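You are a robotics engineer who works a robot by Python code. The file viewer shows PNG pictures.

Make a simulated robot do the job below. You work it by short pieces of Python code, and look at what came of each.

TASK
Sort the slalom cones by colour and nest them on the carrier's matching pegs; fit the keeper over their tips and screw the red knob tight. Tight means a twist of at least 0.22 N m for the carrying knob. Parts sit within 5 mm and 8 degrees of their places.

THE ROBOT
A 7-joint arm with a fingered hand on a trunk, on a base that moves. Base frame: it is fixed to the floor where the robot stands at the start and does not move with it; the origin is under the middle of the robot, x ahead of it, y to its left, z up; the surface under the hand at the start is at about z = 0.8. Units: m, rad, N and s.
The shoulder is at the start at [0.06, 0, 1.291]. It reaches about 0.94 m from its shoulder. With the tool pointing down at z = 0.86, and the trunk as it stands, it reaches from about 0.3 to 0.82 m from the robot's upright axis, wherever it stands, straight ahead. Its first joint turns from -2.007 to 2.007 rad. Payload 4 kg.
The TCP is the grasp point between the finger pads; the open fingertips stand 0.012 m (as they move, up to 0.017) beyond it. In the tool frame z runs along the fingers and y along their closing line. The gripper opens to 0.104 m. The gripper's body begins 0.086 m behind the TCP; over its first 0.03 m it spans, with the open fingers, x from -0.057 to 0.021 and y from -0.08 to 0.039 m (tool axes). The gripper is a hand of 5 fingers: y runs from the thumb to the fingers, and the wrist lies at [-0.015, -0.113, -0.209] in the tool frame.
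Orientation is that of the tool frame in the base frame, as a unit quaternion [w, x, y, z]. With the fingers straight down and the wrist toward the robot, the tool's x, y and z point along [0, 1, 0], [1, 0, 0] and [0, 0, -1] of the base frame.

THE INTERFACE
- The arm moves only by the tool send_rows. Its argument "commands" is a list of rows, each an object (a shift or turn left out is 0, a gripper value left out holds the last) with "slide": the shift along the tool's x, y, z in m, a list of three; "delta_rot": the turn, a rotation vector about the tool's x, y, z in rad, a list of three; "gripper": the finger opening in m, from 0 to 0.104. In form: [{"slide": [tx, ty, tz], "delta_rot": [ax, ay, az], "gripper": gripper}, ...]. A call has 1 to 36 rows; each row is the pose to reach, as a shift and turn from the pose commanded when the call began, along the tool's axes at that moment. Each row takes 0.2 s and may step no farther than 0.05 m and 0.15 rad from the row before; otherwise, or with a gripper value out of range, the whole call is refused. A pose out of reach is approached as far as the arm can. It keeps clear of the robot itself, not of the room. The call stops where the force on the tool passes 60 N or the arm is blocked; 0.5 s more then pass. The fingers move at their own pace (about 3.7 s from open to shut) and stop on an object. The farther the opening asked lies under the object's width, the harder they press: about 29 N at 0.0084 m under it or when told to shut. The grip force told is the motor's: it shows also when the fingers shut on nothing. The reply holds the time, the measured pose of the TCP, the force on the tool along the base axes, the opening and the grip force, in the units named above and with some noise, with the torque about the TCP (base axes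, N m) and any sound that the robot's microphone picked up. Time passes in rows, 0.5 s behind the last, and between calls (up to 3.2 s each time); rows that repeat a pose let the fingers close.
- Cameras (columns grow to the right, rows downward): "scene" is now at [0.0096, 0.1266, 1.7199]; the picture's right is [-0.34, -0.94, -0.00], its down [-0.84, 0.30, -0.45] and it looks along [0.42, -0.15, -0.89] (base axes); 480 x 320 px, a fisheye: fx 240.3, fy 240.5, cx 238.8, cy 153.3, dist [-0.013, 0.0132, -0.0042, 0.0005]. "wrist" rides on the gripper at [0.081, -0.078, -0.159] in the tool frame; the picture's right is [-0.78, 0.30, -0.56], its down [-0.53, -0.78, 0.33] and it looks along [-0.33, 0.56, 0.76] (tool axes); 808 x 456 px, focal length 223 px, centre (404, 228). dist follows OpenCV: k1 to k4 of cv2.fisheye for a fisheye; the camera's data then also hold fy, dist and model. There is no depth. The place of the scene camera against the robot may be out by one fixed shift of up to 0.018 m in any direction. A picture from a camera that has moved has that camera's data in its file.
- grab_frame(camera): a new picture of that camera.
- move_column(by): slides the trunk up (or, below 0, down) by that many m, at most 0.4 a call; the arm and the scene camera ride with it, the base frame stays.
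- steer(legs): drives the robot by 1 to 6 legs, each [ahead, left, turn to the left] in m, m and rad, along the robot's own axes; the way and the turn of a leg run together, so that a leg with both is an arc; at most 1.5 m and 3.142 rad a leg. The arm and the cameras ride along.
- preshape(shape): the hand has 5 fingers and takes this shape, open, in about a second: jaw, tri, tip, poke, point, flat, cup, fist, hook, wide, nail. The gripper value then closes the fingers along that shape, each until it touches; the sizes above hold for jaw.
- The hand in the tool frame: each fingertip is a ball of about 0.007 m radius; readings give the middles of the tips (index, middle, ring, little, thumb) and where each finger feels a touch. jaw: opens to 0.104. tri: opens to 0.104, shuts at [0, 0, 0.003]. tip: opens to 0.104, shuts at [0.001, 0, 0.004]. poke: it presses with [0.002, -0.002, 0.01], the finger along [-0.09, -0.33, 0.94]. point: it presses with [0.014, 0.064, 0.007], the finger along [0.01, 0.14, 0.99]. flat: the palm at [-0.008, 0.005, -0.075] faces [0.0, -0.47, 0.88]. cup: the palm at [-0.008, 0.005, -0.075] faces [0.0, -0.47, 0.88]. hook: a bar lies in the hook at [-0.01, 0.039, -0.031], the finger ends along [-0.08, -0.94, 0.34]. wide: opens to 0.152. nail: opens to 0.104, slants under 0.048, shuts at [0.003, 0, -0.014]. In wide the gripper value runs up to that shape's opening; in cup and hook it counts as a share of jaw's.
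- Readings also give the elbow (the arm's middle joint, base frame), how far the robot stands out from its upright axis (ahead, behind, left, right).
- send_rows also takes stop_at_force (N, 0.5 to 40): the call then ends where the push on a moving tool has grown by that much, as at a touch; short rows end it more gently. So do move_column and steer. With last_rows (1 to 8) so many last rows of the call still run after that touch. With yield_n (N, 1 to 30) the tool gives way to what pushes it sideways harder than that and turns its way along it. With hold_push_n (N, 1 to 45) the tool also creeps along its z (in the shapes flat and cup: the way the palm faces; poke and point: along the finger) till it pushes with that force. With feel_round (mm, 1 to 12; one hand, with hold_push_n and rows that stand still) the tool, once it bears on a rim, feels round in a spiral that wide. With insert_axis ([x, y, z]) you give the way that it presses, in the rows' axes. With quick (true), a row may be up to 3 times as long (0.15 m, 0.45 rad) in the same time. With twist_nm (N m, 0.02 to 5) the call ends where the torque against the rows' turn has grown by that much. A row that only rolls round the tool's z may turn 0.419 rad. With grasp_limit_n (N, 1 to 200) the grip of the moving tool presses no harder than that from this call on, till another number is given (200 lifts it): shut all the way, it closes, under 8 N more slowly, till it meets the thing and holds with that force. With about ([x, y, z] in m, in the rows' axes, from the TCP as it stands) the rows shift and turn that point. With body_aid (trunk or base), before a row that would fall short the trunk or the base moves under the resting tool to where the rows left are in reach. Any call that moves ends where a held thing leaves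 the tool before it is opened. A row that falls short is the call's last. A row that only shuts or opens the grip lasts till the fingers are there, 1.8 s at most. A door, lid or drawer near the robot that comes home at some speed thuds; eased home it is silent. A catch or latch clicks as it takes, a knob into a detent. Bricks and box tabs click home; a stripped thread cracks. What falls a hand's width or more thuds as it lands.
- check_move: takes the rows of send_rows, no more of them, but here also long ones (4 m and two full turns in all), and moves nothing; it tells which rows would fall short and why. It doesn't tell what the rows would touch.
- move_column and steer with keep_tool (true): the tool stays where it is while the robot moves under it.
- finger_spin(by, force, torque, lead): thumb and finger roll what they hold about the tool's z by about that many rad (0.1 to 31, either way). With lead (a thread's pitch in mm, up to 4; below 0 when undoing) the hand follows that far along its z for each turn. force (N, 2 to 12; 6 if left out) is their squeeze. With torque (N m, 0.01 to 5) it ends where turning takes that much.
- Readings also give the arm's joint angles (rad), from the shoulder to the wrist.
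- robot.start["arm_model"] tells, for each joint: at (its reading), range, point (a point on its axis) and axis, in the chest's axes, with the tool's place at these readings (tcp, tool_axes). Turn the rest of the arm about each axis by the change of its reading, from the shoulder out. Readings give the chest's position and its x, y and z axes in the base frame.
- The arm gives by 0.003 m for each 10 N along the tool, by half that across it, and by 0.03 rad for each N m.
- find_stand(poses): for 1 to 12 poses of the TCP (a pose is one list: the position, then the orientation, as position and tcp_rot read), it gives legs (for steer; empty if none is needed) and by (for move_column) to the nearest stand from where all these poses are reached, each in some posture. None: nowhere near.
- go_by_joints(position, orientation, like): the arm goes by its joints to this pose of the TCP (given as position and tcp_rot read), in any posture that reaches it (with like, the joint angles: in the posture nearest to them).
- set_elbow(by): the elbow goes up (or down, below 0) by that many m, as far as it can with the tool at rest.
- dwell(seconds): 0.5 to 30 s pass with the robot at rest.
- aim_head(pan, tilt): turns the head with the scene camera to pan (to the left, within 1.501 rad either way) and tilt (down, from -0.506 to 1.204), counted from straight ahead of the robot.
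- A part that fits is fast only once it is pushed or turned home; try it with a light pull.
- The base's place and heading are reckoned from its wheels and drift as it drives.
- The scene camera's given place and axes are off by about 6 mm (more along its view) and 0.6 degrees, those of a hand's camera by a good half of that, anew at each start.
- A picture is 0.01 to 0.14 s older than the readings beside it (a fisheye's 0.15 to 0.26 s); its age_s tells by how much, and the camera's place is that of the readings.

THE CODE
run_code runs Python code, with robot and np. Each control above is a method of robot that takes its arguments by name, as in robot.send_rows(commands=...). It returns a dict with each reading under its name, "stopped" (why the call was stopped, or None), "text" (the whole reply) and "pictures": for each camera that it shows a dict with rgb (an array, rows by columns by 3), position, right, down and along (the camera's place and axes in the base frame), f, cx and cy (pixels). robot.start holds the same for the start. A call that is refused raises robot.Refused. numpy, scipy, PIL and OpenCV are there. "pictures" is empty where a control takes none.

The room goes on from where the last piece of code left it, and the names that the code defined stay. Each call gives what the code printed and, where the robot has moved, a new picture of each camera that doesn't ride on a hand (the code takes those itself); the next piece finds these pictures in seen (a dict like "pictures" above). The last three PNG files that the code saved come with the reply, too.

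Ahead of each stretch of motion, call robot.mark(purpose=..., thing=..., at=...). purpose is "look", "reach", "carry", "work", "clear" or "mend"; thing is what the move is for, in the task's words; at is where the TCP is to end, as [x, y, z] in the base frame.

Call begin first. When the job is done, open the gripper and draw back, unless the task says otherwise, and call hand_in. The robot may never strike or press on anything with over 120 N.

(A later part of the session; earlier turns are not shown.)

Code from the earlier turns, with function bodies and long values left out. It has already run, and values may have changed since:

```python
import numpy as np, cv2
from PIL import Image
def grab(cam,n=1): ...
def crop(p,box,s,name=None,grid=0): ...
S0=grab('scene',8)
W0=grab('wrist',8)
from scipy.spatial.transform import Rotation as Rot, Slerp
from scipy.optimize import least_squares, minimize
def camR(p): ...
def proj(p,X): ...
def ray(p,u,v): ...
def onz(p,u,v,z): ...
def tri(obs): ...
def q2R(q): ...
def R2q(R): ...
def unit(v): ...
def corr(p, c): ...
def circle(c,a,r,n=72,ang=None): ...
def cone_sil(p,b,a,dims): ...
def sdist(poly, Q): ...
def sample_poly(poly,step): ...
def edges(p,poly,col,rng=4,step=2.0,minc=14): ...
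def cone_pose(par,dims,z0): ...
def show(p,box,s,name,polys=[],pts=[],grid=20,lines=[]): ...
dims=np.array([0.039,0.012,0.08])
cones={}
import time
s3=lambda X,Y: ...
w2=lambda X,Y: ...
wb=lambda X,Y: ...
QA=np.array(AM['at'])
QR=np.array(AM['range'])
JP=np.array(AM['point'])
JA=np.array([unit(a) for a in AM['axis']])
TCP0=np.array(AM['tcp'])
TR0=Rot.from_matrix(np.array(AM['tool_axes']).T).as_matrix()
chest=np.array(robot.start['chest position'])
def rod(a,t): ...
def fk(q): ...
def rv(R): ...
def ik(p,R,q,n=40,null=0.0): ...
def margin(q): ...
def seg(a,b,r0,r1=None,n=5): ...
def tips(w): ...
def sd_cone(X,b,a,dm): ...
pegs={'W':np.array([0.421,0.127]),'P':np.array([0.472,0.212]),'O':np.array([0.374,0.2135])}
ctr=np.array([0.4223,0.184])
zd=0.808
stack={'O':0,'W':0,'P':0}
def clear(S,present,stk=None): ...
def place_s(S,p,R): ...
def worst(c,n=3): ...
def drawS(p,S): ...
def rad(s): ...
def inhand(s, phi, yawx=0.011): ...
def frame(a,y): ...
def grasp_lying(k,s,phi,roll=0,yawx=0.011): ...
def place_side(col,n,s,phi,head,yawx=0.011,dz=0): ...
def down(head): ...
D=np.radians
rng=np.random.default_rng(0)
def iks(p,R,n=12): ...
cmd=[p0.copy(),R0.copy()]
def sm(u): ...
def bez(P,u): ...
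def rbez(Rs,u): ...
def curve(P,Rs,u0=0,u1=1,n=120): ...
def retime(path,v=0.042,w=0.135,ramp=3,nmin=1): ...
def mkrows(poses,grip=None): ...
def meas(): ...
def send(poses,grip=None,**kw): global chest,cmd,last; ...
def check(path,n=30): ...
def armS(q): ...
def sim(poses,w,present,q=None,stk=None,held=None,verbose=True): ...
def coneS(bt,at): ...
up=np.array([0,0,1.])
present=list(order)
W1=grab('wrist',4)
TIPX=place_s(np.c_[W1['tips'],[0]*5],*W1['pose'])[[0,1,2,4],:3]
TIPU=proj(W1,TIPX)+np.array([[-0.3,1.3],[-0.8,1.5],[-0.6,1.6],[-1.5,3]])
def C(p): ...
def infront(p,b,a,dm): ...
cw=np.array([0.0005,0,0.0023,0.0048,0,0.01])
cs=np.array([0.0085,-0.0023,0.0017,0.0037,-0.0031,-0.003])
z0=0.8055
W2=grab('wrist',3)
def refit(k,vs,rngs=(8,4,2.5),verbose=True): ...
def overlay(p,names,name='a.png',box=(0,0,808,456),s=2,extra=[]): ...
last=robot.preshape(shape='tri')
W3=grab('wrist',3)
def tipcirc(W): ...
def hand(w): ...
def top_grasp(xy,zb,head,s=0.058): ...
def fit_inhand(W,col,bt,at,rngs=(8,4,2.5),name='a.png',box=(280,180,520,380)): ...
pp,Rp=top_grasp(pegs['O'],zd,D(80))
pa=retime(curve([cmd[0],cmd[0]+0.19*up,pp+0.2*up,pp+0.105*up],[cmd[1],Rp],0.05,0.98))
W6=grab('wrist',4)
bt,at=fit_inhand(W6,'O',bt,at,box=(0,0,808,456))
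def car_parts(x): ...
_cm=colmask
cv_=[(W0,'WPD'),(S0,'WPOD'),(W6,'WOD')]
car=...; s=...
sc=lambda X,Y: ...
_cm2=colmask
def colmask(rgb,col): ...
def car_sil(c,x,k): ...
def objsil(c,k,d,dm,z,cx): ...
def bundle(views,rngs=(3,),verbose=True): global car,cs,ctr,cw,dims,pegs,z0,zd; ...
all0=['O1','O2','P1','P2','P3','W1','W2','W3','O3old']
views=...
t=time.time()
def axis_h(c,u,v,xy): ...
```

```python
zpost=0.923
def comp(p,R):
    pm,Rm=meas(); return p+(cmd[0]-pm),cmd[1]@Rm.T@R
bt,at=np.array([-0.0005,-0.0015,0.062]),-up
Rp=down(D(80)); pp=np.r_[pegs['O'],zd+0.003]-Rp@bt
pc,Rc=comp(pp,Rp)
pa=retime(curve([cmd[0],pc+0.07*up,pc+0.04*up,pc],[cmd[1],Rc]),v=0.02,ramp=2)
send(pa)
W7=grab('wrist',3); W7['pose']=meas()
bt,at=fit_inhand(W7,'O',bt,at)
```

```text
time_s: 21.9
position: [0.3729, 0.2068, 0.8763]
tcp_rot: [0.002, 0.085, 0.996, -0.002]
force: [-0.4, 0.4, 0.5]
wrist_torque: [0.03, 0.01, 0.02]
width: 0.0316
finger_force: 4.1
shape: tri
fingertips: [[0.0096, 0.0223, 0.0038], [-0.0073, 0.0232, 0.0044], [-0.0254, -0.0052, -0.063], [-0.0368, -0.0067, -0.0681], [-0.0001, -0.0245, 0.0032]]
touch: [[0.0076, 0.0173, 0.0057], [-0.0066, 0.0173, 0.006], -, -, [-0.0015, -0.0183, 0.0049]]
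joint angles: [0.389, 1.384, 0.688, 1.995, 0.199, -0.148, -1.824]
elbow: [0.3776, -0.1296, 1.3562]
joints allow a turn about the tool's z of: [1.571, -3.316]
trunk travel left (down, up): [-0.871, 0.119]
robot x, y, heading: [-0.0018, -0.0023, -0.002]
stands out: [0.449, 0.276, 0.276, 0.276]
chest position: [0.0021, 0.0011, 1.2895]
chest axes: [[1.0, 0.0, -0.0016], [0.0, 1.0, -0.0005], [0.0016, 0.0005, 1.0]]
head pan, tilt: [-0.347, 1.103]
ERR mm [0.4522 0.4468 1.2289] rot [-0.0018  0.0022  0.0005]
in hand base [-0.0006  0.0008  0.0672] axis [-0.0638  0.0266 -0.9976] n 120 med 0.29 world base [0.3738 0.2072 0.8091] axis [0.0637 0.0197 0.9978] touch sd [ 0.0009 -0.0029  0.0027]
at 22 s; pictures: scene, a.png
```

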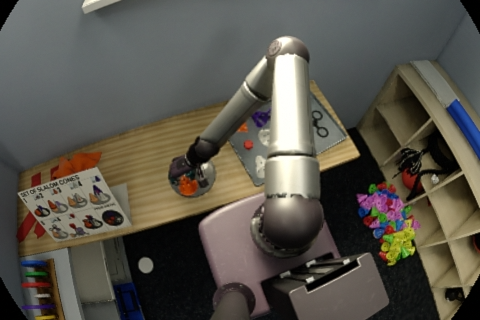

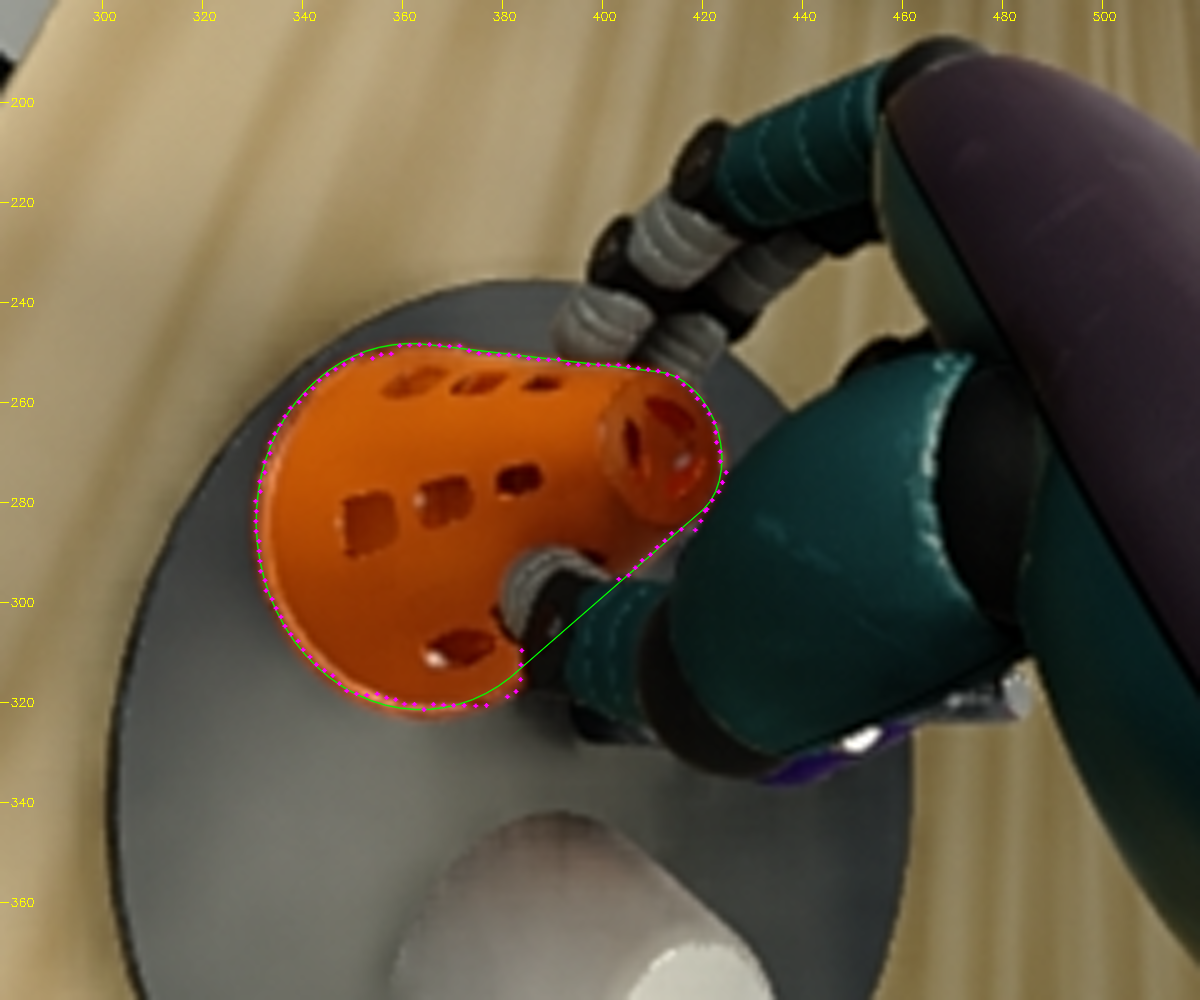

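```python
_cm3=colmask
def colmask(rgb,col):
    a=rgb.astype(float); r,g,b=a[...,0],a[...,1],a[...,2]
    if col=='O': return (r>1.42*g)&(r>1.9*b)&(r>55)
    if col=='P': return (b>1.45*g)&(b>30)&(r>g)
    return _cm3(rgb,col)
def fit_inhand(W,col,bt,at,rngs=(8,4,2.5),name='a.png',box=(280,180,520,380)):
    p,R=W['pose']; c=C(W); e1=unit(np.cross(at,[0,1,0.])); e2=np.cross(at,e1); x=np.zeros(5); m0=bt+at*0.045
    def pose(x):
        a=unit(at+x[3]*e1+x[4]*e2); return m0+x[:3]-a*0.045,a
    T=np.array([t for t in (last.get('touch') or []) if t is not None]).reshape(-1,3)
    for rg in rngs:
        b,a=pose(x); e=edges(W,cone_sil(c,p+R@b,R@a,dims),col,rng=rg)
        def f(x):
            b,a=pose(x); r=sdist(cone_sil(c,p+R@b,R@a,dims),e)+0.2
            return np.r_[r,x[:3]/0.02,np.tile((sd_cone(T,b,a,dims)+0.0007)/0.002,4) if len(T) else []]
        s=least_squares(f,x,loss='cauchy',f_scale=max(0.6,rg/5),x_scale='jac'); x=s.x
    b,a=pose(x); print('in hand base',b,'axis',a,'n',len(e),'med %.2f'%np.median(np.abs(s.fun)),'world base',p+R@b,'axis',R@a,'touch sd',sd_cone(T,b,a,dims) if len(T) else None)
    if name: show(W,box,5 if box[2]-box[0]<330 else 2,name,[cone_sil(c,p+R@b,R@a,dims)],[e],grid=20 if box[2]-box[0]<330 else 50)
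    return b,a
print(fit_inhand(W7,'O',bt,at,name=None))
o,d=ray(C(W3),455,250); p,R=W3['pose']; o=R.T@(o-p); d=R.T@d; print('knuckle',[o+d*(x-o[0])/d[0] for x in(-0.019,-0.027)])
def inhand(s,phi,yawx=0.0045):
    rho=rad(s)+0.006; y=unit([-yawx,2*rho,0.001]); a=np.array([np.sin(phi),0,-np.cos(phi)]); a=unit(a-y*(a@y))
    c=np.array([-yawx/2*np.sin(phi),0,0.0037+yawx/2*np.cos(phi)]); return c-s*a,a,y
YX=0.0045
def grasp_lying(k,s,phi,roll=0):
    b,a=cone_pose(cones[k],dims,z0); y=rod(a,roll)@unit(np.cross(a,[0,0,1.]))
    bt,at,yt=inhand(s,phi,YX); R=frame(a,y)@frame(at,yt).T
    return b-R@bt,R
def place_pose(col,zb,bt,at,head):
    y=np.array([np.sin(head),-np.cos(head),0]); R=frame(up,y)@frame(at,np.array([0,1.,0])).T
    return np.r_[pegs[col],zb]-R@bt,R
stack['O']=1
s_=0.046; phi=D(72)
pg,Rg=grasp_lying('O2',s_,phi); appr=unit(-Rg[:,2]+0.6*up); ppre=pg+0.065*appr
path1=retime(curve([cmd[0],cmd[0]+0.17*up,ppre+0.12*appr,ppre],[cmd[1],Rg],0.1,1))
Q=sim(path1,0.062,present)
Q=sim(retime(curve([ppre,pg],[Rg,Rg]),v=0.01),0.062,[k for k in present if k!='O2'],Q[-1])
bt2,at2,_=inhand(s_,phi)
for head in (0,15,30,40):
    pp,Rp=place_pose('O',zd+0.01,bt2,at2,D(head))
    path2=retime(curve([pg,pg+0.2*up,pp+0.25*up,pp+0.115*up],[Rg,Rp],0.06,0.97))
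    print(head,rv(Rp@Rg.T))
    Q2=sim(path2+retime(curve([pp+0.115*up,pp],[Rp,Rp]),v=0.02),0.062,[k for k in present if k!='O2'],Q[-1],{'O':None,'W':0,'P':0},coneS(bt2,at2))
    check(path1+[(pg,Rg)]+path2+[(pp,Rp)],36)
```

```text
in hand base [-0.0004 -0.0001  0.0637] axis [-0.0315  0.0072 -0.9995] n 119 med 0.37 world base [0.3735 0.2063 0.8127] axis [0.0287 0.006  0.9996] touch sd [ 0.0002 -0.0017 -0.0005]
(array([-0.0004, -0.0001,  0.0637]), array([-0.0315,  0.0072, -0.9995]))
knuckle [array([-0.019 ,  0.0198, -0.0432]), array([-0.027 ,  0.0275, -0.0338])]
18 rows; margin 0.01 err 0.0000 jump 0.17 end [ 1.39  1.71  1.05  1.   -0.55  1.38 -2.99] F post:9 pegO:13 P3:35 | B post:40 P3:55 pegO:60 | A post:91 pegO:123 P3:128
10 rows; margin 0.01 err 0.0000 jump 0.03 end [ 1.31  1.91  1.23  0.81 -0.77  1.42 -2.99] F floor:8 P3:14 W2:24 | B P3:9 floor:66 rim:72 | A P3:80 floor:119 rim:136
0 [-2.3133 -0.4813  1.6703]
35 rows; margin 0.04 err 0.0000 jump 0.19 end [-1.05  1.67  0.2   1.51 -1.43  1.56 -1.75] F floor:20 P3:21 disc:22 | B P3:17 floor:35 disc:44 | A floor:57 P3:89 card:107 | H disc:10 post:11 floor:12
check: would fall short: row 33, 34, 35, 36 (row 33: the arm would meet the robot's body; short by 0.006 m and 1.868 rad; another posture of the arm reaches the last pose; with body_aid the robot looks for a place from which the rows are in reach)
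fingertips at the last pose, as now bent (base frame): [[0.377, 0.188, 0.879], [0.372, 0.186, 0.863], [0.303, 0.214, 0.865], [0.295, 0.215, 0.855], [0.374, 0.233, 0.867]]
15 [-2.3327 -0.8148  1.7809]
36 rows; margin 0.04 err 0.0000 jump 0.19 end [-1.09  1.69  0.15  1.67 -1.66  1.54 -1.62] F floor:20 P3:21 disc:22 | B P3:18 floor:35 disc:40 | A floor:63 P3:89 disc:112 | H disc:10 post:11 floor:12
check: would fall short: row 32, 33, 34, 35, 36 (row 32: the arm would meet the robot's body; short by 0.014 m and 2.025 rad; another posture of the arm reaches the last pose; with body_aid the robot looks for a place from which the rows are in reach)
fingertips at the last pose, as now bent (base frame): [[0.383, 0.19, 0.879], [0.378, 0.186, 0.863], [0.304, 0.195, 0.865], [0.296, 0.194, 0.855], [0.367, 0.232, 0.867]]
30 [ 2.2324  1.1254 -1.8058]
36 rows; margin 0.00 err 0.5044 jump 1.21 end [ 0.58  2.5   0.67  1.8   2.32  1.95 -3.  ] F post:13 floor:20 P3:21 | B P3:18 disc:35 floor:35 | A floor:64 P3:89 W1:103 | H disc:10 floor:12 post:12
check: would fall short: row 30, 31, 32, 33, 34, 35, 36 (row 30: the arm would meet the robot's body; short by 0.01 m and 0.052 rad; another posture of the arm reaches the last pose; with body_aid the robot looks for a place from which the rows are in reach)
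fingertips at the last pose, as now bent (base frame): [[0.387, 0.192, 0.879], [0.384, 0.188, 0.863], [0.31, 0.178, 0.865], [0.302, 0.175, 0.855], [0.361, 0.23, 0.867]]
40 [ 2.0613  1.2757 -1.7368]
35 rows; margin 0.00 err 0.4549 jump 1.16 end [ 0.7   2.41  0.55  1.86  2.24  1.77 -2.99] F post:8 floor:20 P3:21 | B P3:18 disc:32 floor:35 | A floor:62 P3:89 disc:103 | H disc:10 post:11 floor:12
check: would fall short: row 31, 32, 33, 34, 35, 36 (row 31: the arm would meet the robot's body; short by 0.034 m and 0.209 rad; another posture of the arm reaches the last pose; with body_aid the robot looks for a place from which the rows are in reach)
fingertips at the last pose, as now bent (base frame): [[0.39, 0.195, 0.879], [0.387, 0.19, 0.863], [0.316, 0.167, 0.865], [0.309, 0.163, 0.855], [0.358, 0.227, 0.867]]
at 22 s; pictures: scene
```

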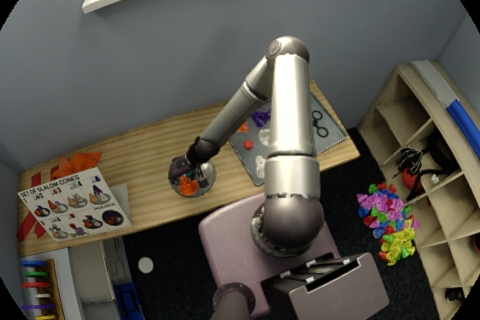

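```python
for z in (1.05,1.1,1.14):
    print(z,[np.round(onz(C(S0),X/3-.5,Y/3-.5,z)[:2],3) for X,Y in((598,690),(650,850),(1000,715),(1020,770),(680,615),(800,570),(700,905),(640,905),(830,670))])
def bodyd(S):
    X=S[:,:3]; r=S[:,3]
    pole=(np.linalg.norm(X[:,:2]-[-0.02,0.125],axis=1)-0.035-r).min()
    box=(np.linalg.norm(np.maximum(np.maximum(np.array([-0.3,-0.18,0.85])-X,X-[0.17,0.18,1.13]),0),axis=1)-r).min()
    return pole,box
for head in (-30,-15,0,15,30):
    pp,Rp=place_pose('O',zd+0.01,bt2,at2,D(head))
    sols=iks(pp,Rp,40); seen_=set()
    for q in sorted(sols,key=lambda q:q[0]):
        key=(round(q[0]*4),q[5]>0)
        if key in seen_: continue
        seen_.add(key); print(head,np.round(q,2),np.round(bodyd(armS(q)[1:]),3))
```

```text
1.05 [array([0.141, 0.187]), array([-0.016,  0.188]), array([-0.018, -0.162]), array([-0.077, -0.159]), array([0.187, 0.091]), array([ 0.191, -0.034]), array([-0.079,  0.163]), array([-0.062,  0.213]), array([ 0.088, -0.024])]
1.1 [array([0.131, 0.182]), array([-0.014,  0.183]), array([-0.016, -0.142]), array([-0.07 , -0.139]), array([0.173, 0.093]), array([ 0.177, -0.022]), array([-0.072,  0.159]), array([-0.057,  0.206]), array([ 0.082, -0.013])]
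1.14 [array([0.123, 0.177]), array([-0.013,  0.178]), array([-0.014, -0.125]), array([-0.065, -0.122]), array([0.163, 0.094]), array([ 0.166, -0.013]), array([-0.067,  0.156]), array([-0.053,  0.2  ]), array([ 0.077, -0.005])]
-30 [-1.86  2.21 -1.24  1.13 -2.4  -1.57  0.26] [-0.049 -0.029]
-30 [-1.17  1.7  -0.06  1.13 -0.72  1.56 -2.07] [0.021 0.069]
-30 [-1.11  1.7   0.04  1.13 -0.82  1.61 -2.03] [0.025 0.069]
-30 [-1.    1.71  0.19  1.13  2.16 -1.69  1.18] [0.033 0.066]
-30 [-0.81  1.78  0.47  1.13  1.86 -1.87  1.27] [0.046 0.057]
-15 [-1.33  1.67 -0.15  1.33 -0.8   1.35 -2.03] [0.01  0.077]
-15 [-1.15  1.66  0.06  1.33  2.1  -1.49  1.22] [0.022 0.077]
-15 [-1.12  1.67  0.1   1.33  2.06 -1.52  1.24] [0.025 0.076]
-15 [-1.12  1.67  0.1   1.33 -1.08  1.52 -1.9 ] [0.025 0.076]
0 [-1.46  1.67 -0.19  1.52 -0.96  1.18 -1.9 ] [-0.002  0.074]
0 [-1.29  1.65 -0.04  1.52 -1.16  1.33 -1.82] [0.012 0.074]
0 [-1.22  1.65  0.04  1.51  1.89 -1.4   1.35] [0.018 0.074]
0 [-1.12  1.66  0.13  1.51  1.79 -1.49  1.38] [0.024 0.074]
15 [-1.58  1.71 -0.24  1.67 -1.18  1.05 -1.7 ] [-0.018  0.03 ]
15 [-1.52  1.7  -0.2   1.67  1.9  -1.1   1.47] [-0.011  0.03 ]
15 [-1.33  1.67 -0.05  1.67 -1.44  1.29 -1.63] [0.01 0.03]
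15 [-1.33  1.67 -0.05  1.67  1.71 -1.29  1.51] [0.01 0.03]
15 [-1.12  1.68  0.12  1.67  1.52 -1.5   1.52] [0.024 0.03 ]
30 [-1.66  1.78 -0.27  1.8  -1.48  1.02 -1.42] [-0.03  -0.024]
30 [-1.51  1.75 -0.18  1.8   1.55 -1.17  1.73] [-0.01  -0.024]
30 [-1.46  1.74 -0.15  1.8  -1.64  1.22 -1.42] [-0.003 -0.024]
30 [-1.35  1.73 -0.08  1.8  -1.72  1.33 -1.43] [ 0.009 -0.024]
30 [-1.32  1.73 -0.06  1.8   1.4  -1.35  1.71] [ 0.011 -0.024]
30 [-1.12  1.73  0.07  1.8   1.24 -1.55  1.66] [ 0.025 -0.024]
30 [-0.87  1.76  0.22  1.8   1.04 -1.77  1.56] [ 0.041 -0.024]
30 [ 0.48  2.45  0.68  1.8   2.4   2.   -2.94] [ 0.085 -0.053]
30 [ 0.59  2.5   0.67  1.8  -0.83 -1.94  0.14] [ 0.084 -0.064]
30 [ 0.66  2.53  0.65  1.8  -0.89 -1.9   0.1 ] [ 0.083 -0.064]
30 [ 0.88  2.62  0.58  1.8  -1.03 -1.78  0.02] [ 0.08  -0.064]
at 22 s; pictures: none, as the robot has not moved
```

```python
import os; print(os.cpu_count())
def rv(R):
    c=(R[0,0]+R[1,1]+R[2,2]-1)/2
    if c<-0.95: return Rot.from_matrix(R).as_rotvec()
    v=np.array([R[2,1]-R[1,2],R[0,2]-R[2,0],R[1,0]-R[0,1]])/2; s=np.sqrt(v@v)
    return v if s<1e-9 else v*np.arctan2(s,c)/s
def ex(v): return cv2.Rodrigues(np.asarray(v,float))[0]
def rbez(Rs,u):
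    Rs=list(Rs)
    while len(Rs)>1: Rs=[a@ex(u*rv(a.T@b)) for a,b in zip(Rs[:-1],Rs[1:])]
    return Rs[0]
def fk(q):
    R=np.eye(3); t=chest.copy(); P=np.empty((7,3));A=np.empty((7,3))
    for i in range(7):
        P[i]=R@JP[i]+t; A[i]=R@JA[i]; R=R@ex(JA[i]*(q[i]-QA[i])); t=P[i]-R@JP[i]
    return R@TCP0+t,R@TR0,P,A
QM=QR.mean(1); QH=(QR[:,1]-QR[:,0])/2
def track(poses,q):
    Q=[]; em=0
    for p,R in poses:
        for it in range(6):
            pp,RR,P,A=fk(q); e=np.r_[p-pp,0.3*rv(R@RR.T)]
            if it>1 and e@e<1e-7: break
            J=np.vstack([np.cross(A,pp-P).T,0.3*A.T]); g=-0.18*((q-QM)/QH)**5 if it==0 else np.zeros(7)
            dq=g+J.T@np.linalg.solve(J@J.T+1e-4*np.eye(6),e-J@g); dq*=min(1,0.3/np.abs(dq).max()); q=np.clip(q+dq,QR[:,0],QR[:,1])
        em=max(em,np.linalg.norm(e)); Q.append(q)
    return np.array(Q),em
def cardd(S): return (np.linalg.norm(np.maximum(np.maximum(np.array([0.27,0.47,0.8])-S[:,:3],S[:,:3]-[0.49,0.9,1.07]),0),axis=1)-S[:,3]).min()
def sim(poses,w,present,q=None,stk=None,held=None,verbose=True):
    q=np.array(last['joint angles']) if q is None else q; F,B=hand(w)
    Q,em=track(poses,q); mm=min(margin(x) for x in Q); dQ=np.abs(np.diff(np.vstack([q,Q]),axis=0))
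    parts={'F':np.vstack([place_s(F,p,R) for p,R in poses]),'B':np.vstack([place_s(B,p,R) for p,R in poses]),'A':np.vstack([armS(x)[1:] for x in Q])}
    if held is not None: parts['H']=np.vstack([place_s(held,p,R) for p,R in poses])
    m={}
    for n,S in parts.items():
        m[n]=clear(S,present,stk); m[n]['card']=cardd(S)
        if n in 'AB': m[n]['pole'],m[n]['body']=bodyd(S)
    if verbose: print(len(poses),'rows; margin %.2f err %.4f jump %.2f len %.1f'%(mm,em,dQ.max(),np.linalg.norm(dQ,axis=1).sum()),'end',np.round(Q[-1],2),' | '.join(n+' '+worst(c) for n,c in m.items()))
    sim.info=dict(m=m,mm=mm,em=em,jump=dQ.max(),len=np.linalg.norm(dQ,axis=1).sum())
    return Q
def mkpath(a,da,b,db,x,Rm=None,u0=0.1,u1=1.0):
    # a,b poses; da,db leave / arrive offsets; x: mid offset(3), mid rotation(3), timing
    P=[a[0],a[0]+da,(a[0]+da+b[0]+db)/2+x[:3],b[0]+db,b[0]]
    Rm=rbez([a[1],b[1]],0.5) if Rm is None else Rm
    return retime(curve(P,[a[1],ex(x[3:6])@Rm,b[1]],u0,u1,n=50))
def plan(a,da,b,db,w,present,q,stk=None,held=None,Rm=None,tail=[],u0=0.1,u1=1.0,extra=None,n=60,x0=None,need=0.012,sig=1.0):
    def cost(x):
        pa=mkpath(a,da,b,db,x,Rm,u0,u1); Q=sim(pa,w,present,q,stk,held,False); I=sim.info; mm=I['mm']; em=I['em']
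        if tail:
            Qt,e2=track(tail,Q[-1]); mm=min(mm,min(margin(x) for x in Qt)); em=max(em,e2); Q=np.vstack([Q,Qt])
        c=0.12*len(pa)+0.4*I['len']+25*max(0,0.3-mm)+300*max(0,em-0.001)+20*max(0,I['jump']-0.22)+3*max(0,len(pa)-36)+0.3*np.linalg.norm(x[3:6])+1.0*np.linalg.norm(x[:3])
        for nme,d in I['m'].items():
            for k,v in d.items(): c+=150*max(0,(0.04 if nme=='A' else 0.03 if nme=='B' else need)-v)
        return c+(extra(Q) if extra else 0)
    best=np.zeros(6) if x0 is None else np.array(x0,float); cb=cost(best); sg=np.array([.12,.12,.08,.5,.5,.5])*sig
    for i in range(n):
        x=best+rng.normal(size=6)*sg*(1-0.8*i/n); c=cost(x)
        if c<cb: best,cb=x,c
    pa=mkpath(a,da,b,db,best,Rm,u0,u1); print('cost %.2f'%cb,best); Q=sim(pa,w,present,q,stk,held); plan.x=best
    if tail: Q=np.vstack([Q,track(tail,Q[-1])[0]])
    return pa,Q
def line(a,b,v=0.02,ramp=2): return retime(curve([a[0],b[0]],[a[1],b[1]],n=10),v=v,ramp=ramp)
t=time.time()
rest=[k for k in present if k!='O2']
qn=np.array(last['joint angles'])
path1,Q1=plan(tuple(cmd),0.17*up,(ppre,Rg),0.09*appr,0.058,present,qn,tail=line((ppre,Rg),(pg,Rg)),u0=0.12)
print(time.time()-t)
pp,Rp=place_pose('O',zd+0.01,bt2,at2,D(0))
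path2,Q2=plan((pg,Rg),0.18*up,(pp+0.115*up,Rp),0.07*up,0.05,rest,Q1[-1],held=coneS(bt2,at2),tail=line((pp+0.115*up,Rp),(pp,Rp)),u0=0.06,extra=lambda Q:10*max(0,-0.9-Q[:,0].min()))
print(np.round(Q2[::3],2))
t=time.time(); check(path1+[(pg,Rg)]+path2+[(pp,Rp)],36); print(time.time()-t)
```

```text
2
cost 11.08 [ 0.1005  0.1215 -0.187   0.346  -0.7665  0.2168]
18 rows; margin 0.09 err 0.0001 jump 0.19 len 3.5 end [ 1.43  1.8   1.23  1.   -0.76  1.44 -2.91] F post:10 pegO:12 W2:27 | B post:40 P3:55 pegO:60 | A body:50 post:91 pole:104
1.6069831848144531
cost 16.39 [ 0.0855 -0.0235 -0.0261 -0.2764  0.363   0.7643]
26 rows; margin 0.06 err 0.0000 jump 0.18 len 4.1 end [-0.75  1.45  0.51  1.82 -1.61  1.88 -1.74] F floor:20 P3:21 W2:31 | B P3:18 body:66 floor:78 | A body:24 pole:50 P3:89 | H floor:12 post:17 P2:19
[[ 1.34  1.92  1.3   0.85 -0.85  1.44 -2.94]
 [ 1.38  1.78  1.32  1.14 -0.94  1.44 -2.87]
 [ 1.35  1.64  1.32  1.43 -1.11  1.41 -2.85]
 [ 1.26  1.5   1.3   1.7  -1.3   1.36 -2.77]
 [ 1.09  1.37  1.25  1.95 -1.5   1.34 -2.61]
 [ 0.77  1.25  1.16  2.13 -1.69  1.4  -2.35]
 [ 0.29  1.23  1.01  2.18 -1.78  1.6  -2.06]
 [-0.26  1.31  0.81  2.06 -1.73  1.83 -1.86]
 [-0.68  1.44  0.57  1.85 -1.64  1.91 -1.76]
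 [-0.83  1.48  0.43  1.77 -1.57  1.8  -1.74]
 [-0.93  1.59  0.32  1.63 -1.53  1.69 -1.73]
 [-1.    1.68  0.25  1.51 -1.49  1.61 -1.74]]
check: would fall short: row 33, 34, 35, 36 (row 33: the arm would meet the robot's body; short by 0.008 m and 1.745 rad; another posture of the arm reaches the last pose; with body_aid the robot looks for a place from which the rows are in reach)
fingertips at the last pose, as now bent (base frame): [[0.377, 0.188, 0.879], [0.372, 0.186, 0.863], [0.303, 0.214, 0.865], [0.295, 0.215, 0.855], [0.374, 0.233, 0.867]]
3.927421808242798
at 22 s; pictures: scene
```

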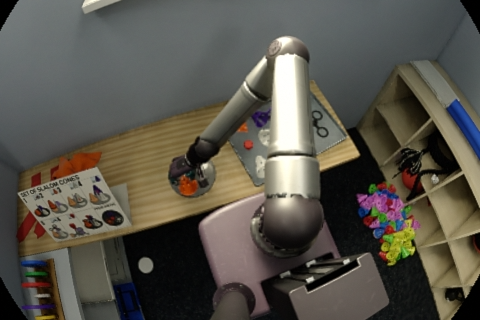

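```python
def mkrows(poses,grip=None):
    rows=[]; prev=np.zeros(3)
    for i,(p,R) in enumerate(poses):
        v=rv(cmd[1].T@R); n=np.linalg.norm(v)
        if n>1e-6:
            v2=v*(1-2*np.pi/n)
            if np.linalg.norm(v2-prev)<np.linalg.norm(v-prev): v=v2
        prev=v
        r={'slide':[float(x) for x in cmd[1].T@(p-cmd[0])],'delta_rot':[float(x) for x in v]}
        g=grip[i] if isinstance(grip,(list,np.ndarray)) else grip
        if g is not None: r['gripper']=float(g)
        rows.append(r)
    return rows
print([round(np.linalg.norm(r['delta_rot']),2) for r in mkrows(path1+path2)])
check(path1+[(pg,Rg)]+path2+[(pp,Rp)],36)
# other wrist branch
path1b,Q1b=plan(tuple(cmd),0.17*up,(ppre,Rg),0.09*appr,0.058,present,qn,tail=line((ppre,Rg),(pg,Rg)),u0=0.12,extra=lambda Q:10*(Q[-1,5]>0),n=200)
print(np.round(Q1b[::3],2))
path2b,Q2b=plan((pg,Rg),0.18*up,(pp+0.115*up,Rp),0.07*up,0.05,rest,Q1b[-1],held=coneS(bt2,at2),tail=line((pp+0.115*up,Rp),(pp,Rp)),u0=0.06,n=150)
print(np.round(Q2b[::3],2))
check(path1b+[(pg,Rg)]+path2b+[(pp,Rp)],36)
```

```text
[np.float64(0.0), np.float64(0.0), np.float64(0.04), np.float64(0.17), np.float64(0.3), np.float64(0.43), np.float64(0.56), np.float64(0.67), np.float64(0.76), np.float64(0.84), np.float64(0.89), np.float64(0.93), np.float64(0.96), np.float64(0.97), np.float64(0.97), np.float64(0.95), np.float64(0.92), np.float64(0.91), np.float64(0.91), np.float64(0.91), np.float64(0.98), np.float64(1.07), np.float64(1.18), np.float64(1.28), np.float64(1.39), np.float64(1.51), np.float64(1.62), np.float64(1.74), np.float64(1.85), np.float64(1.97), np.float64(2.09), np.float64(2.21), np.float64(2.32), np.float64(2.44), np.float64(2.56), np.float64(2.67), np.float64(2.78), np.float64(2.89), np.float64(2.99), np.float64(3.09), np.float64(3.19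), np.float64(3.26), np.float64(3.3), np.float64(3.32)]
check: every row is in reach
fingertips at the last pose, as now bent (base frame): [[0.377, 0.188, 0.879], [0.372, 0.186, 0.863], [0.303, 0.214, 0.865], [0.295, 0.215, 0.855], [0.374, 0.233, 0.867]]
cost 21.02 [ 0.083   0.0455 -0.0835  0.6362 -0.806  -0.0732]
18 rows; margin 0.10 err 0.0001 jump 0.22 len 3.8 end [ 1.43  1.81  1.25  1.   -0.77  1.45 -2.9 ] F post:10 pegO:12 P3:34 | B post:40 P3:55 pegO:60 | A body:40 post:91 pole:100
[[ 0.4   1.35  0.69  2.02  0.2  -0.14 -1.81]
 [ 0.68  1.21  0.81  2.17  0.09 -0.09 -1.87]
 [ 1.31  1.5   0.93  2.15 -0.36  0.16 -2.2 ]
 [ 1.69  1.77  1.07  1.86 -0.51  0.74 -2.53]
 [ 1.68  1.84  1.2   1.47 -0.54  1.18 -2.76]
 [ 1.5   1.8   1.26  1.07 -0.68  1.45 -2.9 ]
 [ 1.42  1.83  1.26  0.98 -0.79  1.45 -2.91]
 [ 1.33  1.93  1.29  0.84 -0.84  1.44 -2.96]]
cost 15.26 [ 0.1857  0.0769 -0.0347 -0.4644  0.679   0.1025]
26 rows; margin 0.06 err 0.0000 jump 0.13 len 3.4 end [-0.83  1.41  0.43  1.82 -1.54  1.79 -1.74] F floor:20 P3:21 W2:30 | B P3:18 body:73 floor:78 | A body:23 pole:44 P3:89 | H floor:12 post:17 P2:19
[[ 1.34  1.93  1.31  0.85 -0.86  1.45 -2.94]
 [ 1.32  1.75  1.31  1.14 -0.95  1.44 -2.74]
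 [ 1.15  1.57  1.27  1.37 -1.09  1.45 -2.57]
 [ 0.91  1.43  1.21  1.53 -1.21  1.49 -2.41]
 [ 0.61  1.33  1.12  1.65 -1.31  1.56 -2.26]
 [ 0.27  1.27  1.    1.73 -1.39  1.65 -2.13]
 [-0.1   1.26  0.85  1.79 -1.44  1.74 -2.  ]
 [-0.48  1.31  0.68  1.82 -1.49  1.82 -1.88]
 [-0.78  1.4   0.48  1.82 -1.54  1.82 -1.76]
 [-0.89  1.45  0.36  1.77 -1.51  1.72 -1.74]
 [-0.98  1.58  0.27  1.63 -1.48  1.63 -1.74]
 [-1.04  1.68  0.22  1.51 -1.45  1.58 -1.75]]
check: every row is in reach
fingertips at the last pose, as now bent (base frame): [[0.377, 0.188, 0.879], [0.372, 0.186, 0.863], [0.303, 0.214, 0.865], [0.295, 0.215, 0.855], [0.374, 0.233, 0.867]]
at 22 s; pictures: scene
```

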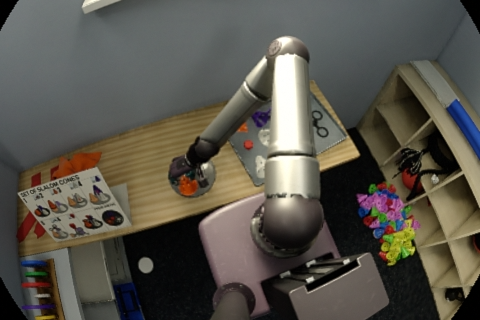

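```python
L=lambda v:[float(x) for x in v]
def brief(r): 
    return {k:r[k] for k in r if k in('stopped','time_s','position','force','mean force','wrist_torque','width','finger_force','touch','joint angles','fingertips') or 'sound' in k or 'hear' in k}
KNOWN={'stopped','text','pictures','time_s','position','tcp_rot','force','mean force','wrist_torque','width','finger_force','shape','fingertips','touch','joint angles','elbow',"joints allow a turn about the tool's z of",'trunk travel left (down, up)','robot x, y, heading','stands out','chest position','chest axes','head pan, tilt'}
def ptext(r): print('\n'.join(l for l in r['text'].split('\n') if not l.startswith(('tcp_rot','shape','elbow','trunk','robot x','stands','chest axes','head pan','joints allow'))))
def send(poses,grip=None,**kw):
    global last,cmd,chest
    last=robot.send_rows(commands=mkrows(poses,grip),**kw); chest=np.array(last['chest position'])
    p,R=meas(); ptext(last)
    print('ERR mm',(p-poses[-1][0])*1000,'rot',rv(R@poses[-1][1].T),'stopped',last['stopped'])
    cmd=[p,R] if last['stopped'] else [poses[-1][0].copy(),poses[-1][1].copy()]
    return last
def look(n=3):
    W=grab('wrist',n); W['pose']=meas(); return W
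robot.mark(purpose='clear',thing='orange cone',at=L(cmd[0]))
send([tuple(cmd)],0.05)
W8=look(); cones['Os1']=pegs['O'].copy()
b_,a_=fit_inhand(W8,'O',np.array([0,0,0.066]),-up,name=None)
robot.mark(purpose='reach',thing='lying orange cone',at=L(pg))
send(path1,0.064)
W9=look(4); overlay(W9,present,extra=tipcirc(W9))
```

```text
time_s: 23.6
position: [0.3732, 0.2067, 0.8762]
force: [-0.2, 0.0, 0.0]
mean force: [0.11, -0.07, 0.21]
wrist_torque: [-0.02, 0.01, 0.05]
width: 0.0499
finger_force: 0.0
fingertips: [[0.0089, 0.0321, 0.0046], [-0.0094, 0.0318, 0.0045], [-0.0247, -0.0061, -0.0567], [-0.0369, -0.0079, -0.0632], [-0.0006, -0.0328, 0.0028]]
joint angles: [0.389, 1.384, 0.688, 1.995, 0.199, -0.15, -1.824]
chest position: [0.0021, 0.0011, 1.2895]
ERR mm [0.7522 0.3468 1.1289] rot [-0.002   0.0002  0.0005] stopped None
in hand base [-0.0008 -0.0002  0.0625] axis [-0.0108 -0.0151 -0.9998] n 118 med 0.33 world base [0.3743 0.2061 0.8137] axis [ 0.0024 -0.0122  0.9999] touch sd None
time_s: 28.4
position: [0.4549, -0.3069, 0.8915]
force: [-0.3, -0.5, -0.1]
wrist_torque: [0.01, 0.0, 0.04]
width: 0.0644
finger_force: 0.0
fingertips: [[0.0089, 0.0396, 0.0041], [-0.009, 0.0392, 0.0048], [-0.0246, -0.0078, -0.0552], [-0.0375, -0.0079, -0.0612], [0.0003, -0.0396, 0.0032]]
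joint angles: [1.386, 1.693, 1.033, 1.023, -0.532, 1.358, -2.997]
chest position: [0.0002, -0.002, 1.2892]
ERR mm [-0.2544  2.1992  0.933 ] rot [-0.0003 -0.0045 -0.0006] stopped None
at 28 s; pictures: scene, a.png
```

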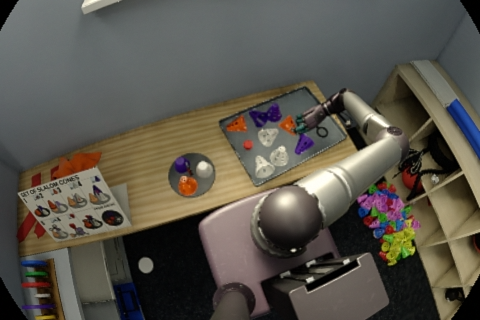

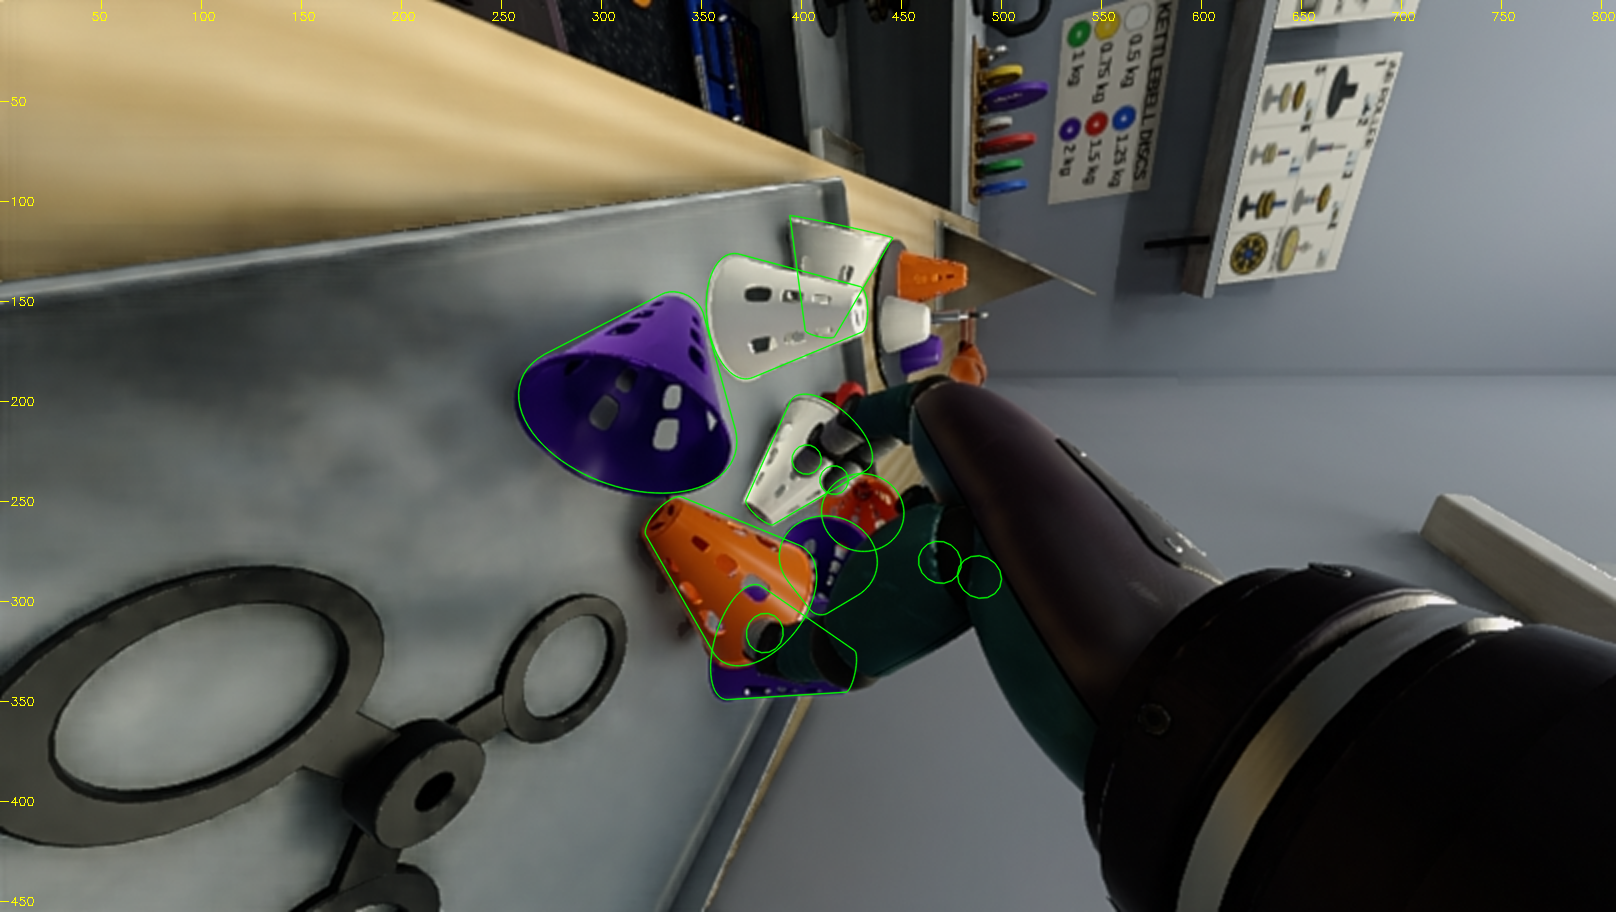

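```python
views.append((W9,['P3','W3','O2','W2']))
bundle(views,(3,))
pg,Rg=grasp_lying('O2',s_,phi)
pc,Rc=comp(pg,Rg); pa=line(tuple(cmd),(pc,Rc))
sim(pa,0.064,present); check(pa)
crop(W9,(425,105,505,195),10,'b.png',10)
```

```text
cost 217.7002469372138 n 2296 
cw [ 0.0009 -0.0011  0.0027  0.005   0.0009  0.0045] 
cs [ 0.0113 -0.0016  0.0037  0.0039 -0.0049 -0.0089] 
dims [0.0385 0.0123 0.0792] z0 0.8048973391986379 bias [-0.0822 -0.1508] 
car [ 0.4231  0.1799 -1.5849  0.0562  0.809   0.0347  0.0183  0.0494  0.1003] {'W': array([0.4223, 0.1237]), 'P': array([0.4721, 0.2074]), 'O': array([0.3748, 0.2087])} 
 [[-0.0002 -0.0002  0.0003 -0.0002  0.0001  0.0001]
 [ 0.     -0.      0.      0.     -0.     -0.0001]
 [ 0.001  -0.0005 -0.0003  0.0003  0.0001  0.0003]
 [-0.0011  0.0006  0.0007  0.0001 -0.0004  0.0003]
 [ 0.     -0.0001 -0.0001 -0.      0.0004 -0.0002]
 [ 0.0004 -0.0002 -0.0004  0.0002 -0.0001 -0.0004]]
{'O1': array([ 0.5655, -0.1019,  1.3749]), 'O2': array([ 0.5225, -0.2787, -2.7235]), 'O3': array([ 0.5688, -0.3746]), 'O3old': array([ 0.633 , -0.4352]), 'P1': array([ 0.5574, -0.1837,  0.324 ]), 'P2': array([ 0.586 , -0.2574]), 'P3': array([ 0.3994, -0.3353,  2.058 ]), 'W1': array([ 0.3229, -0.1027, -0.0181]), 'W2': array([ 0.4651, -0.1613, -1.1519]), 'W3': array([ 0.3744, -0.192 ])}
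5 rows; margin 0.00 err 0.0039 jump 0.06 len 0.4 end [ 1.28  1.89  1.16  0.79 -0.69  1.4  -3.  ] F O2:5 floor:7 P3:11 | B P3:6 O2:47 floor:66 | A body:31 P3:81 O2:110
check: every row is in reach
fingertips at the last pose, as now bent (base frame): [[0.456, -0.267, 0.819], [0.469, -0.26, 0.829], [0.471, -0.31, 0.888], [0.476, -0.308, 0.901], [0.499, -0.334, 0.827]]
at 28 s; pictures: scene, b.png
```

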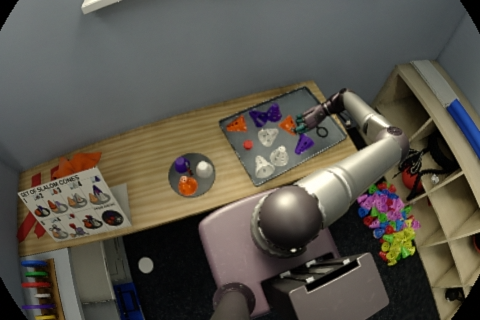

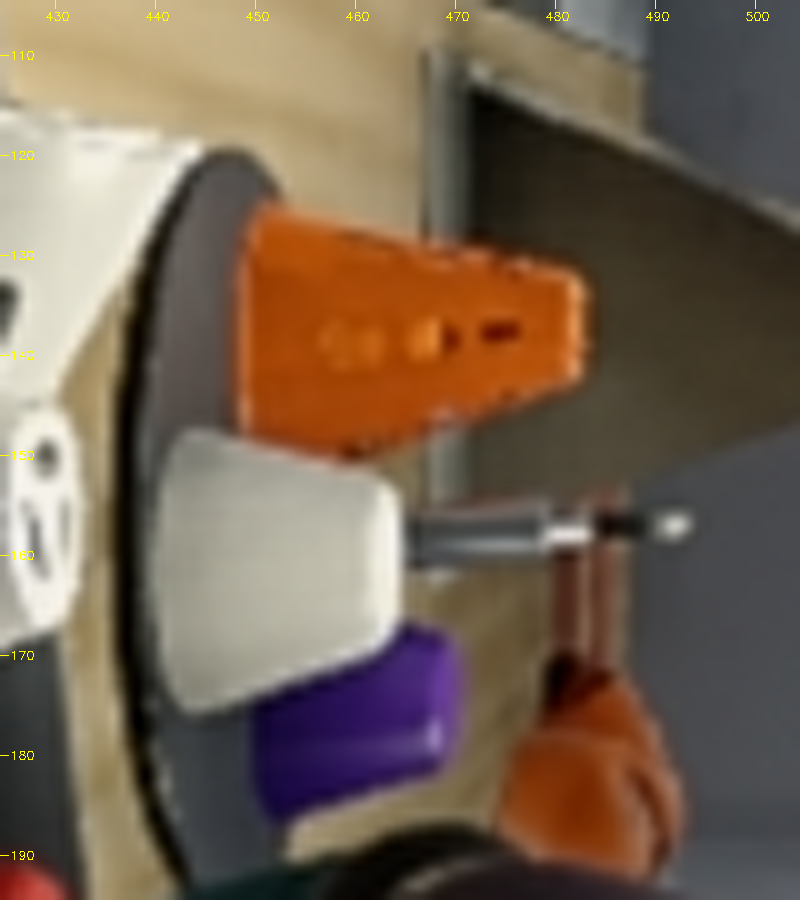

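```python
send(pa+[pa[-1]]*2,[0.064]*len(pa)+[0.039]*2,grasp_limit_n=4)
W10=look(); bt,at=fit_inhand(W10,'O',bt2,at2); print(bt2,at2)
```

```text
time_s: 31.2
position: [0.4783, -0.2986, 0.828]
force: [-0.1, -0.3, -0.6]
mean force: [-0.3, -0.14, 0.08]
wrist_torque: [0.01, -0.01, 0.0]
width: 0.0404
finger_force: 3.9
fingertips: [[0.0092, 0.0242, 0.004], [-0.0082, 0.0279, 0.0044], [-0.0251, -0.0067, -0.0609], [-0.0367, -0.0069, -0.0672], [0.0002, -0.0307, 0.0032]]
touch: [[0.0074, 0.0194, 0.0049], [-0.0092, 0.0221, 0.0047], -, -, [-0.0022, -0.0237, 0.0039]]
joint angles: [1.285, 1.892, 1.162, 0.798, -0.696, 1.405, -3.014]
chest position: [-0.0001, -0.0009, 1.2907]
ERR mm [-0.7019  1.9804 -0.3778] rot [ 0.0056 -0.0002 -0.0009] stopped None
in hand base [-0.0459 -0.0069  0.0188] axis [ 0.9456  0.1388 -0.2942] n 67 med 0.19 world base [ 0.524  -0.2818  0.8401] axis [-0.8884 -0.3251 -0.3241] touch sd [-0.0006 -0.0009 -0.001 ]
[-0.0457 -0.0036  0.0186] [ 0.948   0.0781 -0.3086]
at 31 s; pictures: scene, a.png
```

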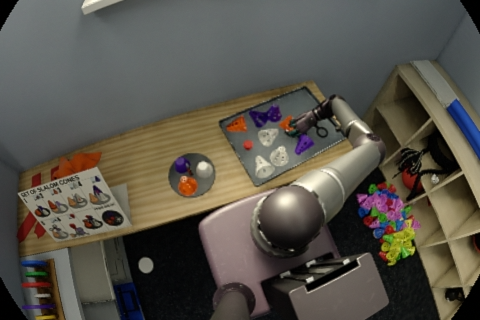

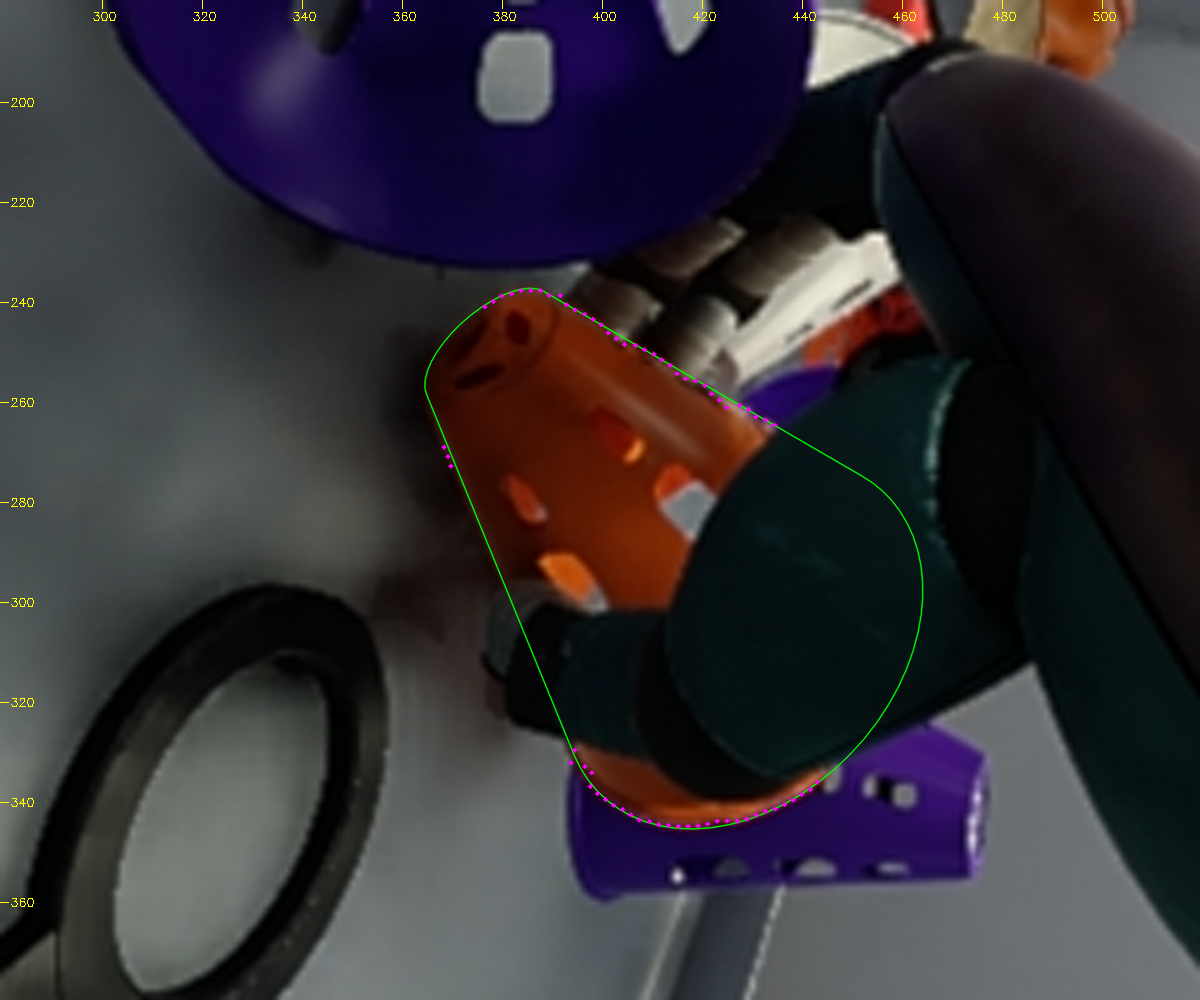

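```python
present.remove('O2')
pp,Rp=place_pose('O',zd+0.012,bt,at,D(0)); pre=(pp+0.105*up,Rp)
path2,Q2=plan(tuple(cmd),0.18*up,pre,0.07*up,0.045,present,np.array(last['joint angles']),held=coneS(bt,at),tail=line(pre,(pp,Rp)),u0=0.06,n=60,x0=[0.15,0.05,-0.03,-0.3,0.45,0.1],sig=0.4)
r=check(path2+[(pp,Rp)],36)
if 'every row' in r['text']:
    robot.mark(purpose='carry',thing='orange cone',at=L(pp))
    send(path2)
    W11=look(); bt,at=fit_inhand(W11,'O',bt,at,box=(0,0,808,456))
```

```text
cost 15.21 [ 0.1502  0.0591 -0.0158 -0.1107  0.5843  0.1228]
26 rows; margin 0.01 err 0.0000 jump 0.13 len 3.7 end [-0.87  1.46  0.39  1.76 -1.52  1.81 -1.79] F P3:19 floor:20 W2:33 | B P3:16 body:74 floor:78 | A body:35 pole:41 P3:90 | H floor:11 post:12 P2:18
check: every row is in reach
fingertips at the last pose, as now bent (base frame): [[0.377, 0.186, 0.882], [0.372, 0.181, 0.866], [0.305, 0.215, 0.865], [0.295, 0.215, 0.855], [0.373, 0.24, 0.866]]
time_s: 37.7
position: [0.3708, 0.2095, 0.9743]
force: [1.2, 0.2, -0.3]
wrist_torque: [0.04, 0.02, 0.0]
width: 0.0404
finger_force: 3.9
fingertips: [[0.0092, 0.0242, 0.004], [-0.0082, 0.0279, 0.0044], [-0.0251, -0.0063, -0.0615], [-0.0367, -0.0069, -0.0672], [0.0011, -0.03, 0.0032]]
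touch: [[0.0078, 0.0193, 0.0053], [-0.0088, 0.022, 0.004], -, -, [-0.0014, -0.0243, 0.0026]]
joint angles: [-0.955, 1.419, 0.302, 1.77, -1.445, 1.707, -1.791]
chest position: [0.0012, 0.002, 1.2906]
ERR mm [ 0.3217  0.7616 -1.6824] rot [-0.0009  0.003   0.001 ] stopped None
in hand base [-0.0431 -0.0072  0.0178] axis [ 0.9397  0.1531 -0.3059] n 88 med 0.33 world base [0.3749 0.2102 0.9273] axis [-0.0098 -0.0135  0.9999] touch sd [-0.0014 -0.0015 -0.0011]
at 38 s; pictures: scene, a.png
```

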